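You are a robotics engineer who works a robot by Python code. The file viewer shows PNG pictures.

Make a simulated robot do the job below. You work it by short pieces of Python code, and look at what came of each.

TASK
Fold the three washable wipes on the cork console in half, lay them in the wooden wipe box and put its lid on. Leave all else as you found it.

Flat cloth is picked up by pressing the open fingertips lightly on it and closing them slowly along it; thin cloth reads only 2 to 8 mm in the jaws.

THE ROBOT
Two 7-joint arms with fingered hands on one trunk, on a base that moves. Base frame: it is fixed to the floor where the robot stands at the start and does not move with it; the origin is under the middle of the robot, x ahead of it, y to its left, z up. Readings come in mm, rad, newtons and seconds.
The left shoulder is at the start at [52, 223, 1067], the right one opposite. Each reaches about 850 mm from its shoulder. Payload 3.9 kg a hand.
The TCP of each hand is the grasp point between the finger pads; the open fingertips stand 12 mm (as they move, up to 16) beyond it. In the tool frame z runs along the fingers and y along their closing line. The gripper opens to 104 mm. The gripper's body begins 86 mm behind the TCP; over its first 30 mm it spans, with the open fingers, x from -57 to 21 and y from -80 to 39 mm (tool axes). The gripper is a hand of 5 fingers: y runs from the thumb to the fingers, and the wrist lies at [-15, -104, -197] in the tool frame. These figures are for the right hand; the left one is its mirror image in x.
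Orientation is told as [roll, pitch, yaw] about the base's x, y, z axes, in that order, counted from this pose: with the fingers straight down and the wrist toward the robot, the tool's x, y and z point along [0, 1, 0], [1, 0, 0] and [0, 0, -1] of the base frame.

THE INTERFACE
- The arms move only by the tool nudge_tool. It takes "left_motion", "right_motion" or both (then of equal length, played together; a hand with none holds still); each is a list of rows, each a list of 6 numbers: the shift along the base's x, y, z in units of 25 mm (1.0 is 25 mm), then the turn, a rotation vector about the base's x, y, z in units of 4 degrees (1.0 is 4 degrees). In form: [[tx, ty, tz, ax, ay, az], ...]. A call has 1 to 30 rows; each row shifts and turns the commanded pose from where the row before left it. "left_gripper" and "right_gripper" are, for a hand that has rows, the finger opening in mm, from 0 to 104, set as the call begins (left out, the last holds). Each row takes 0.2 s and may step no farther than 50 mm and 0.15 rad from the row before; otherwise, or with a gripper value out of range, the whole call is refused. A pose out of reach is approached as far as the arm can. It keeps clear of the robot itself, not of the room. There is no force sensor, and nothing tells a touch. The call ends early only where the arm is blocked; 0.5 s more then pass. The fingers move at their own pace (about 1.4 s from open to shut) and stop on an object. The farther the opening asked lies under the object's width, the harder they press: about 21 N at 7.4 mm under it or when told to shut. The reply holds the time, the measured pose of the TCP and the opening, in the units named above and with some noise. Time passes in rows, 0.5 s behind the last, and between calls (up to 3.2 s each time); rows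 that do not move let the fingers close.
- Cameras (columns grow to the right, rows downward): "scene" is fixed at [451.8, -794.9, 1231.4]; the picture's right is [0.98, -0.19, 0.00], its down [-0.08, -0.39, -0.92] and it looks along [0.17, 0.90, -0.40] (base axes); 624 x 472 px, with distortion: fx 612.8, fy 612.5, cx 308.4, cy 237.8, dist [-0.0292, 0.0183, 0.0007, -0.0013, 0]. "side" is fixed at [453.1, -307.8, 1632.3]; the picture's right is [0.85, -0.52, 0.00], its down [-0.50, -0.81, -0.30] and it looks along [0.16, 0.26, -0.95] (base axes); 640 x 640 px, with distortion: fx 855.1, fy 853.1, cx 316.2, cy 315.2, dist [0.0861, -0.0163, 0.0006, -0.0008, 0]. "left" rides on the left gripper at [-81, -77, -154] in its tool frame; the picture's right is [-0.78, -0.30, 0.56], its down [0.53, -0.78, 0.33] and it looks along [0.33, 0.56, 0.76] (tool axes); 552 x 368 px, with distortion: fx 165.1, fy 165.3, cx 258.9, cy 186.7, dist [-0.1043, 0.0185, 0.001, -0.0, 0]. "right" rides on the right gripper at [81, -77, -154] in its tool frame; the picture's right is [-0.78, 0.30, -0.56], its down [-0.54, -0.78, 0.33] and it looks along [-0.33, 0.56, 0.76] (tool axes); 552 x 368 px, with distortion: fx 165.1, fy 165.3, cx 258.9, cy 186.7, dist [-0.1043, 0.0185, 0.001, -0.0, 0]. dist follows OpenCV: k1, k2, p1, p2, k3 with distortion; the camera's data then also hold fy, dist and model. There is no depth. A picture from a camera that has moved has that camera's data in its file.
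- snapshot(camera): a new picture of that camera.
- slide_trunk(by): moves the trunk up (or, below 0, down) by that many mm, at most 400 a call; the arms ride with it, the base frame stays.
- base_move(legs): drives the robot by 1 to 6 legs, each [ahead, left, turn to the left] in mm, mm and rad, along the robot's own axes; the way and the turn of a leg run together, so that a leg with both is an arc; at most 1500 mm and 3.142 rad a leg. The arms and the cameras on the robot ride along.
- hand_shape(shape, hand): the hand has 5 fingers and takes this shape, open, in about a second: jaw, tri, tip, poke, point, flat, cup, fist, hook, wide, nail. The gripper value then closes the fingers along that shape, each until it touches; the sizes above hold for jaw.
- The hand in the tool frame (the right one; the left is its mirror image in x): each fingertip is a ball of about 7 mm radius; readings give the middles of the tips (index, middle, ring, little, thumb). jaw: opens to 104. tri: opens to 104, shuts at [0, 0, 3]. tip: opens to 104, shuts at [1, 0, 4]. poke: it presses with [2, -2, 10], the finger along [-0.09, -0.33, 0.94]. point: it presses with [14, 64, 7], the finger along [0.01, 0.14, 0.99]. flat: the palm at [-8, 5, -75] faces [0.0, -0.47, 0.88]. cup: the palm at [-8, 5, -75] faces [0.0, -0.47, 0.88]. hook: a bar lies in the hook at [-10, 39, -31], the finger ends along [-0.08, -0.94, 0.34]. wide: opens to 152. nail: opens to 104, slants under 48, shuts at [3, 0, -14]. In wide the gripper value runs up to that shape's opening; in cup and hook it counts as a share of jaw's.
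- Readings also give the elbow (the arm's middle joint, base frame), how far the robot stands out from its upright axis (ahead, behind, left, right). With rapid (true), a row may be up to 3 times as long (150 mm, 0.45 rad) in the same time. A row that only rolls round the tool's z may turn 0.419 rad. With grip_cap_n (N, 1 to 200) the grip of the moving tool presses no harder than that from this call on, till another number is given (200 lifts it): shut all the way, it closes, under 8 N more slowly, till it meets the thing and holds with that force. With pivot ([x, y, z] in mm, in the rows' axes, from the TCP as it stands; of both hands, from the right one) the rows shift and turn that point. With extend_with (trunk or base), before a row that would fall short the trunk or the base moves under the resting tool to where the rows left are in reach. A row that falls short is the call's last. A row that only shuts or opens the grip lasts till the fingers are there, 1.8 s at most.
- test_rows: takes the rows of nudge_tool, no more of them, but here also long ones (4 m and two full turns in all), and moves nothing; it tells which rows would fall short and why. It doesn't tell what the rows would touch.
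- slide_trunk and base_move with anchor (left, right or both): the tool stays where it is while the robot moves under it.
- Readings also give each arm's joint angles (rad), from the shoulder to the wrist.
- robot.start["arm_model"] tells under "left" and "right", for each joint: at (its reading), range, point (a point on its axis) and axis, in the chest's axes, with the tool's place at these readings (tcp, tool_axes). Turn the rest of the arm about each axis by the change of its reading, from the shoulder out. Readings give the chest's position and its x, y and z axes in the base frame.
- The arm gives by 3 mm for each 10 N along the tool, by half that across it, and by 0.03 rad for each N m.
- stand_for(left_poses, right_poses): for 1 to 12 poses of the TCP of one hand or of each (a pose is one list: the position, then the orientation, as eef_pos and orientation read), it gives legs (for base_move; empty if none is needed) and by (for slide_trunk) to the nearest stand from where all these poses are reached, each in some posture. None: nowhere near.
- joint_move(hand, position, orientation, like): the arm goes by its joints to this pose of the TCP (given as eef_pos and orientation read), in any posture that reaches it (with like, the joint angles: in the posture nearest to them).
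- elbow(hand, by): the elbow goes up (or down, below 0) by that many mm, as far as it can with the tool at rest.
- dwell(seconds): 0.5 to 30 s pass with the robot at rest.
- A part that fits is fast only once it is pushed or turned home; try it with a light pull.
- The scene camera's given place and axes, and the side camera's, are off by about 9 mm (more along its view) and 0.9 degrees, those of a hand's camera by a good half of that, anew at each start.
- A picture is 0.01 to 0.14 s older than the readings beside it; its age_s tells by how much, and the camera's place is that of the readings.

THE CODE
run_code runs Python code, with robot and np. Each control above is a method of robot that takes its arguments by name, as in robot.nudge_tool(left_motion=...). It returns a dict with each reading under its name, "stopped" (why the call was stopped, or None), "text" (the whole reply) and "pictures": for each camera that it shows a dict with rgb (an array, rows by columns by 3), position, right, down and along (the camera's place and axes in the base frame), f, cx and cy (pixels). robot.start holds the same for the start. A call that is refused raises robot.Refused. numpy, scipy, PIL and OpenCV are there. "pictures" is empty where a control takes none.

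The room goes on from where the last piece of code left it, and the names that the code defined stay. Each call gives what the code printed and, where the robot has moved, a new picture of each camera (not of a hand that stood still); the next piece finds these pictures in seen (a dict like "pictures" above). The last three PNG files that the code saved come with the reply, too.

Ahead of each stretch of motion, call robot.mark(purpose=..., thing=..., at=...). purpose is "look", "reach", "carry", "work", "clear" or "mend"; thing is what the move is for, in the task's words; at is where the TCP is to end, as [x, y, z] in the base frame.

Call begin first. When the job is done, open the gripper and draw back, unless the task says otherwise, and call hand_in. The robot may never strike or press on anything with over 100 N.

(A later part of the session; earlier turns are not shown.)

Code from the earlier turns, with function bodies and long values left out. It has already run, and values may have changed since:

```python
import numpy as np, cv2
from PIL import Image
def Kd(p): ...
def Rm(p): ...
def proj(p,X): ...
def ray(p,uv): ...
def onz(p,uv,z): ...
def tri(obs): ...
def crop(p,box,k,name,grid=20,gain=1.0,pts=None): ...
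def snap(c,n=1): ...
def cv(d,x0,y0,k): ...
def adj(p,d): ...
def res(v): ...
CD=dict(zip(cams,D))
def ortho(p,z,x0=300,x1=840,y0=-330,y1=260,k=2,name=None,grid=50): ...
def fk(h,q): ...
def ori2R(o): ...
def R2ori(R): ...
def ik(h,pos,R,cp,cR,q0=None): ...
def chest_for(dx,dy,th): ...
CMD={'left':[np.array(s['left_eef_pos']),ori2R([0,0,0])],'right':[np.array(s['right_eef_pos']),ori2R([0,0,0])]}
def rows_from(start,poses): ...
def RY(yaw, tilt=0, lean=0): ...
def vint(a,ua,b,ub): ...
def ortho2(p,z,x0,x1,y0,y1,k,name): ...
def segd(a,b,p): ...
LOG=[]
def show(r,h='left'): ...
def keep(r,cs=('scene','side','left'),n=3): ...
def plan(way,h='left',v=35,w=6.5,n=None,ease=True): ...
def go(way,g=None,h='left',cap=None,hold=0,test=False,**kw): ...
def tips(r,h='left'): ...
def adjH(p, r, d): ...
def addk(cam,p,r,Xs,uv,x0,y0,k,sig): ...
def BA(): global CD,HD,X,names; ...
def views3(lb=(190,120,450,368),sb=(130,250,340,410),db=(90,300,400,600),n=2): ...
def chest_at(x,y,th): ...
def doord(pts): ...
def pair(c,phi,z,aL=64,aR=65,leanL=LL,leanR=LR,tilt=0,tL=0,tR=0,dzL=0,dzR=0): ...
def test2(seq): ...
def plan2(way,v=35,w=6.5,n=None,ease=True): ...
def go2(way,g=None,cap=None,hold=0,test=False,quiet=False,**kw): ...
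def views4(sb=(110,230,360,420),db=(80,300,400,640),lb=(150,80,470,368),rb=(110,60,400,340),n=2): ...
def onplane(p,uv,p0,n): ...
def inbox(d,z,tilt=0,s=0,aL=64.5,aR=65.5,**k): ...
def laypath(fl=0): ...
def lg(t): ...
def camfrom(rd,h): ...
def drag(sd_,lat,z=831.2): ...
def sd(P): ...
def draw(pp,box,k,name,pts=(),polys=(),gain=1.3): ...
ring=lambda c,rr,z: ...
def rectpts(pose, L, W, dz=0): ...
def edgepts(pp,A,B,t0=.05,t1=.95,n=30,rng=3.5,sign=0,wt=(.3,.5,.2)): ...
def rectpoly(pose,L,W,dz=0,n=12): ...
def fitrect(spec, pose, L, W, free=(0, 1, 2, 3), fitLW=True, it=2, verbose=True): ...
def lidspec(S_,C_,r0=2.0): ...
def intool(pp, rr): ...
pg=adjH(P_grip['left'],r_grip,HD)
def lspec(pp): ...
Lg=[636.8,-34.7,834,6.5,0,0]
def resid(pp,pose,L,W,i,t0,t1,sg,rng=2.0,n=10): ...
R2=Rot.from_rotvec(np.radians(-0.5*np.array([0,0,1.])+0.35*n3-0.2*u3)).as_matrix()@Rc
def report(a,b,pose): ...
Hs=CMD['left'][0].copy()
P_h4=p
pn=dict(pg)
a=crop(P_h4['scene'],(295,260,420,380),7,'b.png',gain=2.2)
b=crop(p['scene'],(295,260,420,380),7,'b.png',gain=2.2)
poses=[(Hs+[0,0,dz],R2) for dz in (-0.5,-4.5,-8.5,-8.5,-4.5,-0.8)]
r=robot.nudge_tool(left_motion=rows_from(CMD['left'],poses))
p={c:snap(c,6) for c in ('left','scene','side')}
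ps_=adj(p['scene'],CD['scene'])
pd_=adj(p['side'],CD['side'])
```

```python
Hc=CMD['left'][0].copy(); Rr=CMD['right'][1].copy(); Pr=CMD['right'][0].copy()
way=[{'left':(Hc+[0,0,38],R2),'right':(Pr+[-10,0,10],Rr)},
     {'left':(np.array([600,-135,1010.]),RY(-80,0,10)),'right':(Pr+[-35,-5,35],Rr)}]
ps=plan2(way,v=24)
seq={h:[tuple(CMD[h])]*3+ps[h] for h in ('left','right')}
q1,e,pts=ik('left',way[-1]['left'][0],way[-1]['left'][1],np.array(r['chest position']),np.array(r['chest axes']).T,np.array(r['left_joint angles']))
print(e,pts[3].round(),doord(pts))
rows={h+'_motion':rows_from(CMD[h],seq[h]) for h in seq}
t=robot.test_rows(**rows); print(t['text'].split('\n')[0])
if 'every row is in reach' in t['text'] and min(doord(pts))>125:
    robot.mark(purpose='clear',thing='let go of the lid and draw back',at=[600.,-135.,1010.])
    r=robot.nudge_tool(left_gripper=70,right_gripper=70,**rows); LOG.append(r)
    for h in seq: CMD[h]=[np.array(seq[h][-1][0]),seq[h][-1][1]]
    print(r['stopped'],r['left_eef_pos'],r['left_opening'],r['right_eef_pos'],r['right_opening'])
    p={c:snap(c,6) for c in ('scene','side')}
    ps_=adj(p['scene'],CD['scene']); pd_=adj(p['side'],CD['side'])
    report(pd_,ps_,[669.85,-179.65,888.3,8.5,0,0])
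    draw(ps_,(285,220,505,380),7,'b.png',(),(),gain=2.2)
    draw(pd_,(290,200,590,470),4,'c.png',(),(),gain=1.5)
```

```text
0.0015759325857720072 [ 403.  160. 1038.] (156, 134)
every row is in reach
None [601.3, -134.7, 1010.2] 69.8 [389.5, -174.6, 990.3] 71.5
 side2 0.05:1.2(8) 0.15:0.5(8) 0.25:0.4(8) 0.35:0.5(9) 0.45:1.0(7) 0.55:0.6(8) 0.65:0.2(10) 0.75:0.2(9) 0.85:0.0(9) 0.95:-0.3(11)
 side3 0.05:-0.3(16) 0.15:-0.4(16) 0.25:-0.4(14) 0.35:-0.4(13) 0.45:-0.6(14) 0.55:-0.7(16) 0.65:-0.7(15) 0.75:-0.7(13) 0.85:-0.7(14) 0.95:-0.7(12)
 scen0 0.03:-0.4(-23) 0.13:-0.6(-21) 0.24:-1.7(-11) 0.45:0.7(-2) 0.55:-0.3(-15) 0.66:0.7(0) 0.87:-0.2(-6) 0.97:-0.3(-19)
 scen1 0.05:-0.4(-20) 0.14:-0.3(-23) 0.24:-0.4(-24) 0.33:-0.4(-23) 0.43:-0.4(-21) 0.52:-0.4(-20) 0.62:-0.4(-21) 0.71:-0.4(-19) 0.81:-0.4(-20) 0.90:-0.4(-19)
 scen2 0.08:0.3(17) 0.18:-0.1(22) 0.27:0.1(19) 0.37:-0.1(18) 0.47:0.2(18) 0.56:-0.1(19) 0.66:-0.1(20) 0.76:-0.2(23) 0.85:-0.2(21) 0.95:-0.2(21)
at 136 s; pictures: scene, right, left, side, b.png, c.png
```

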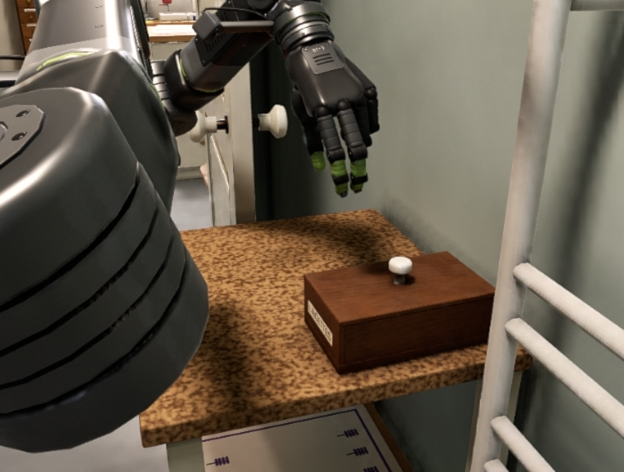

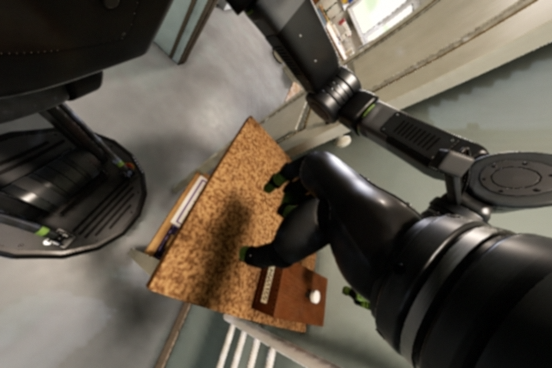

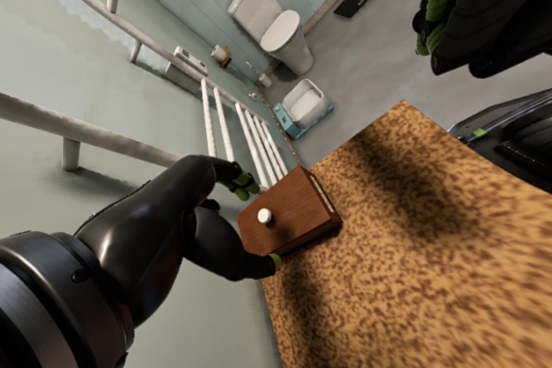

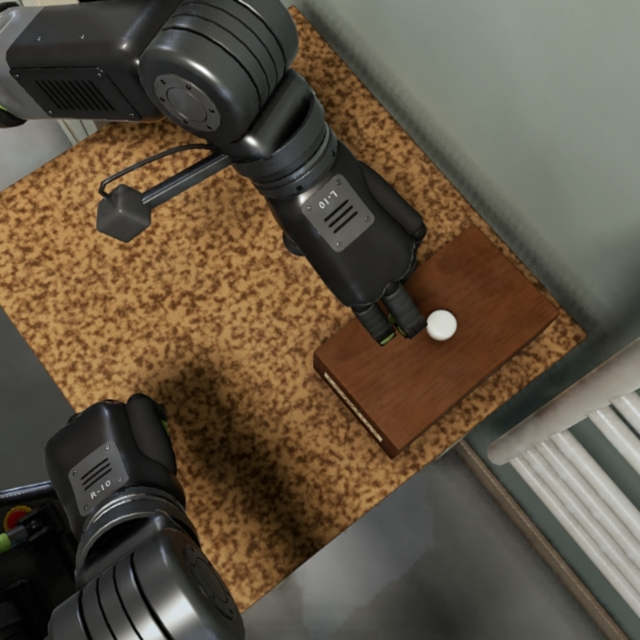

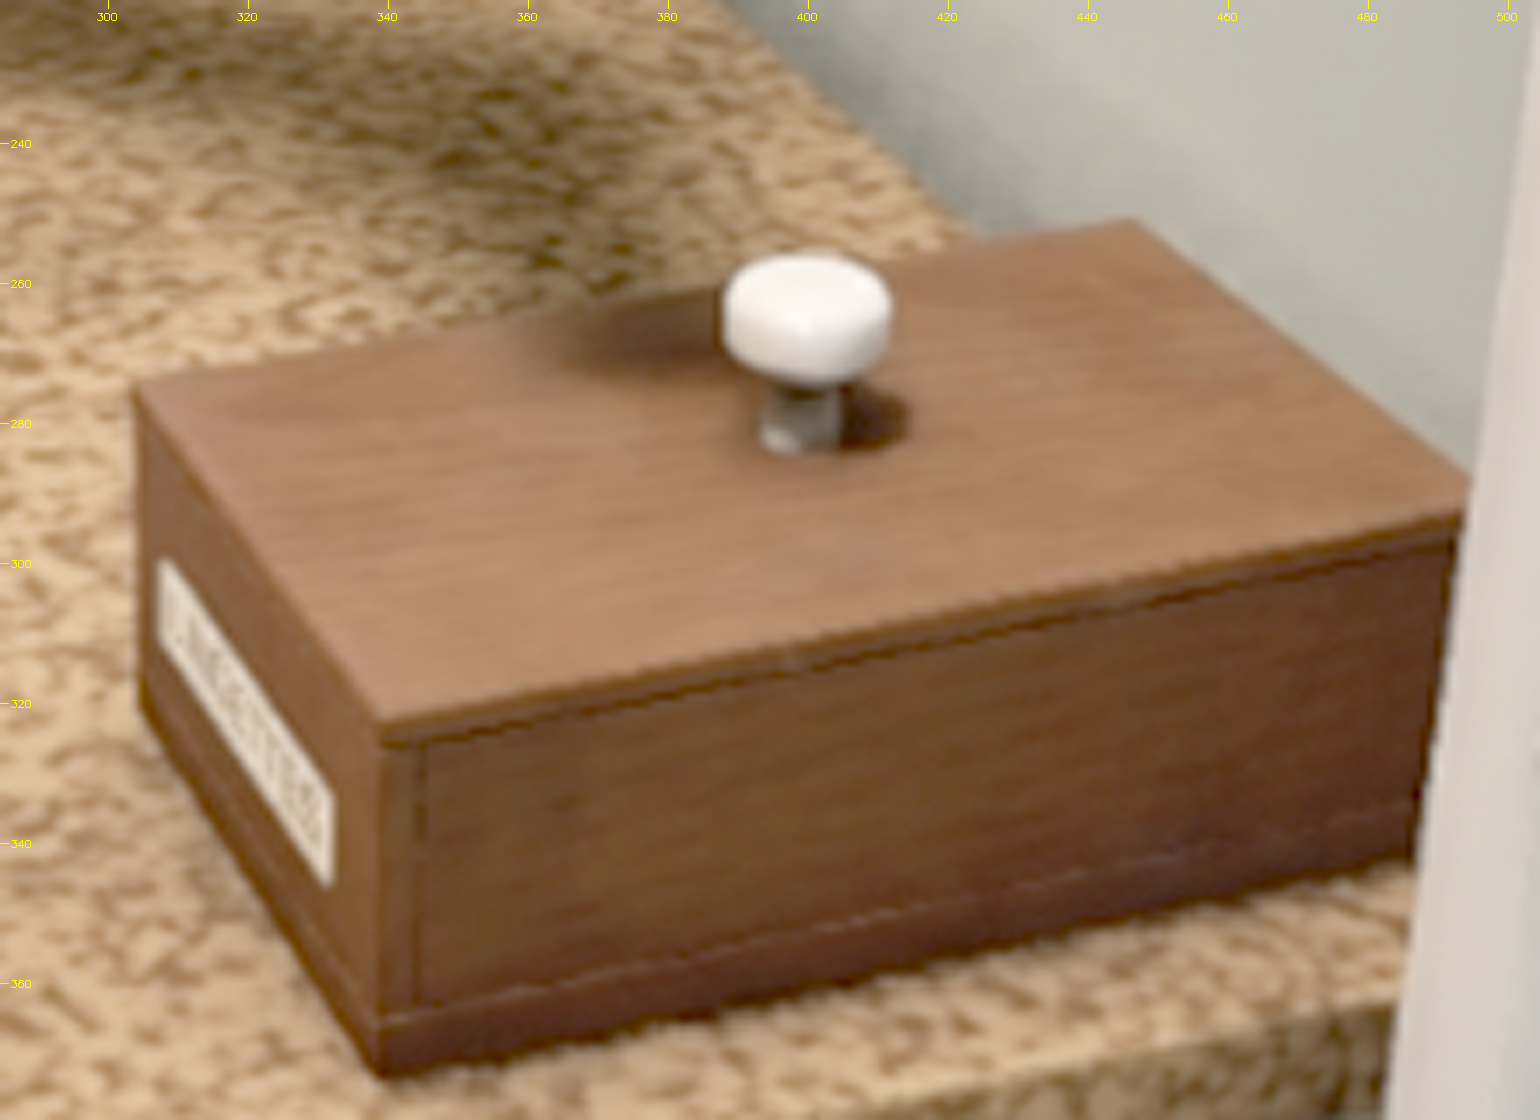

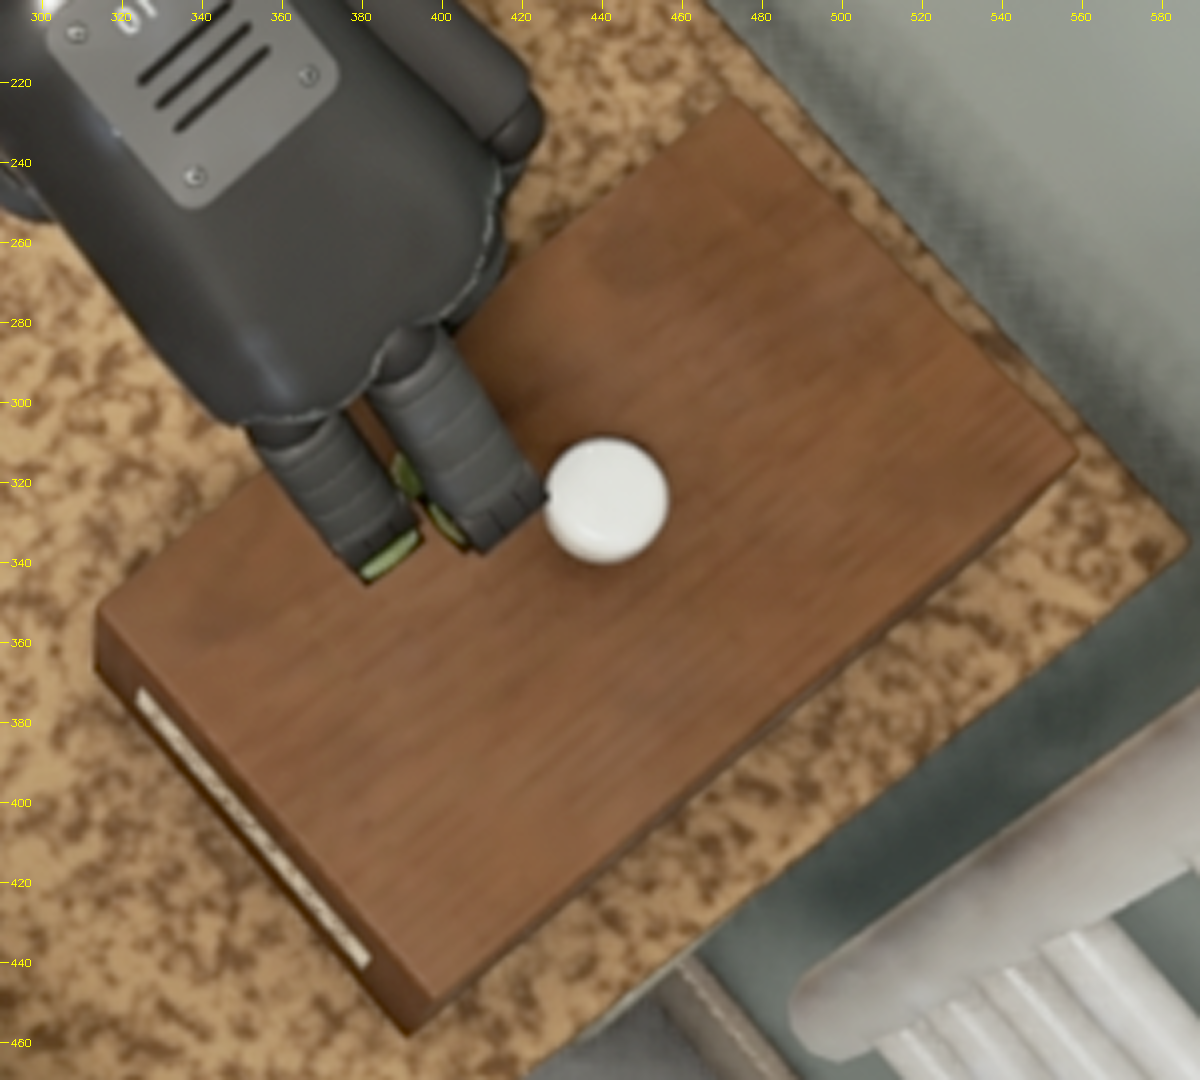

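```python
s0=robot.start['pictures']
Image.fromarray(np.hstack([s0['scene']['rgb'],p['scene']['rgb']])).resize((1872,708),Image.BICUBIC).save('a.png')
Image.fromarray(np.hstack([s0['side']['rgb'],p['side']['rgb']])).resize((1792,896),Image.BICUBIC).save('b.png')
```

```text
at 136 s; pictures: a.png, b.png
```

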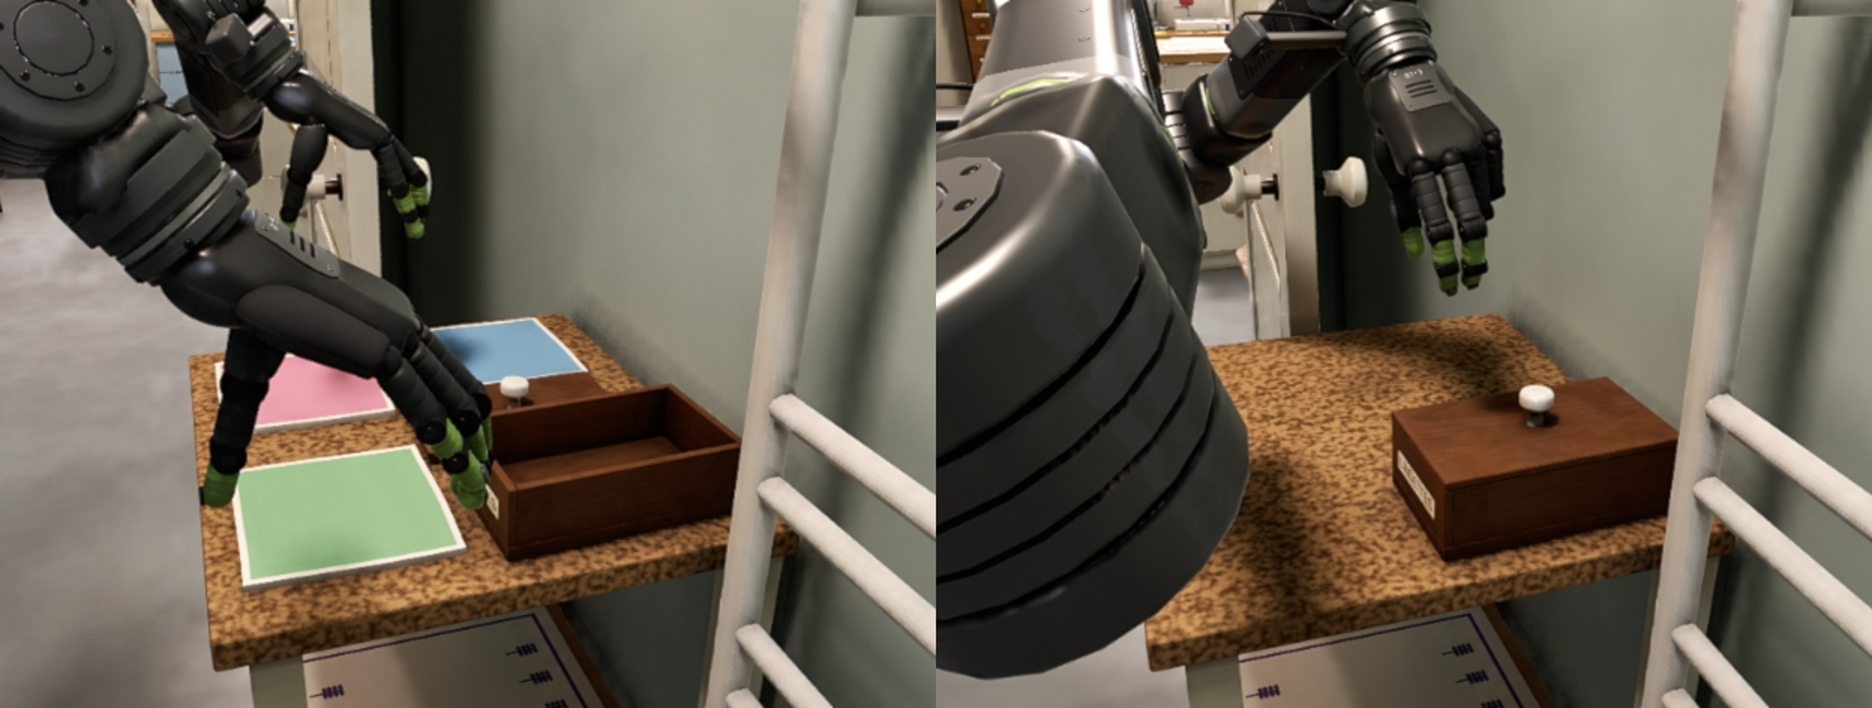

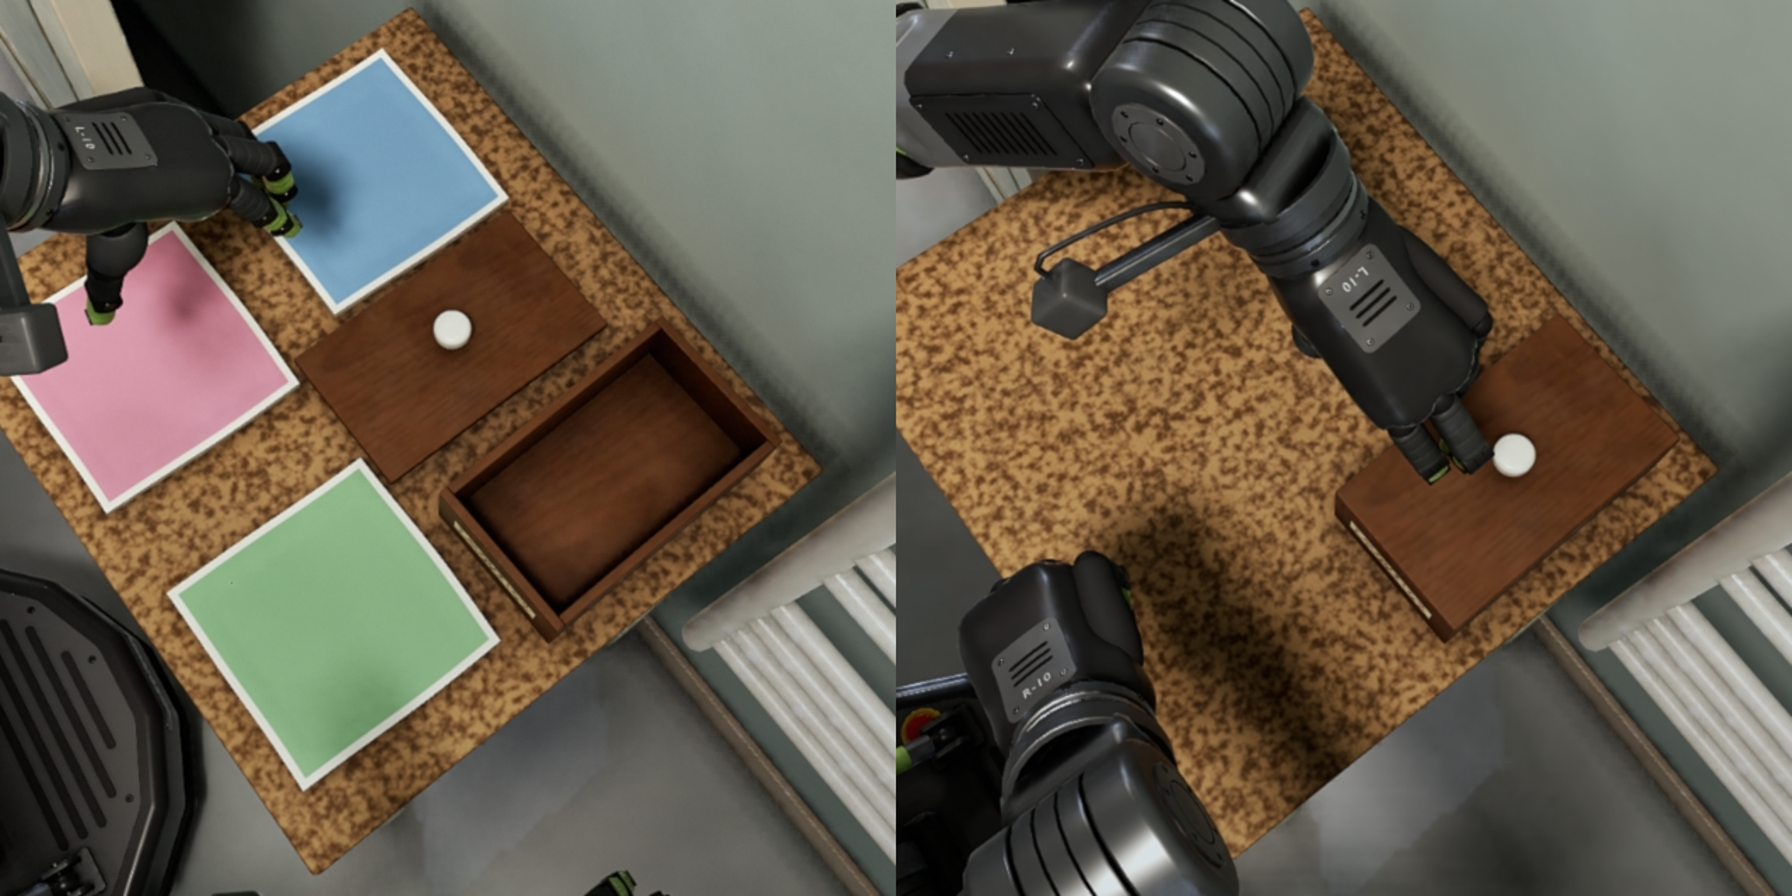

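Request:
hand_in()

```text
Handed in.
```

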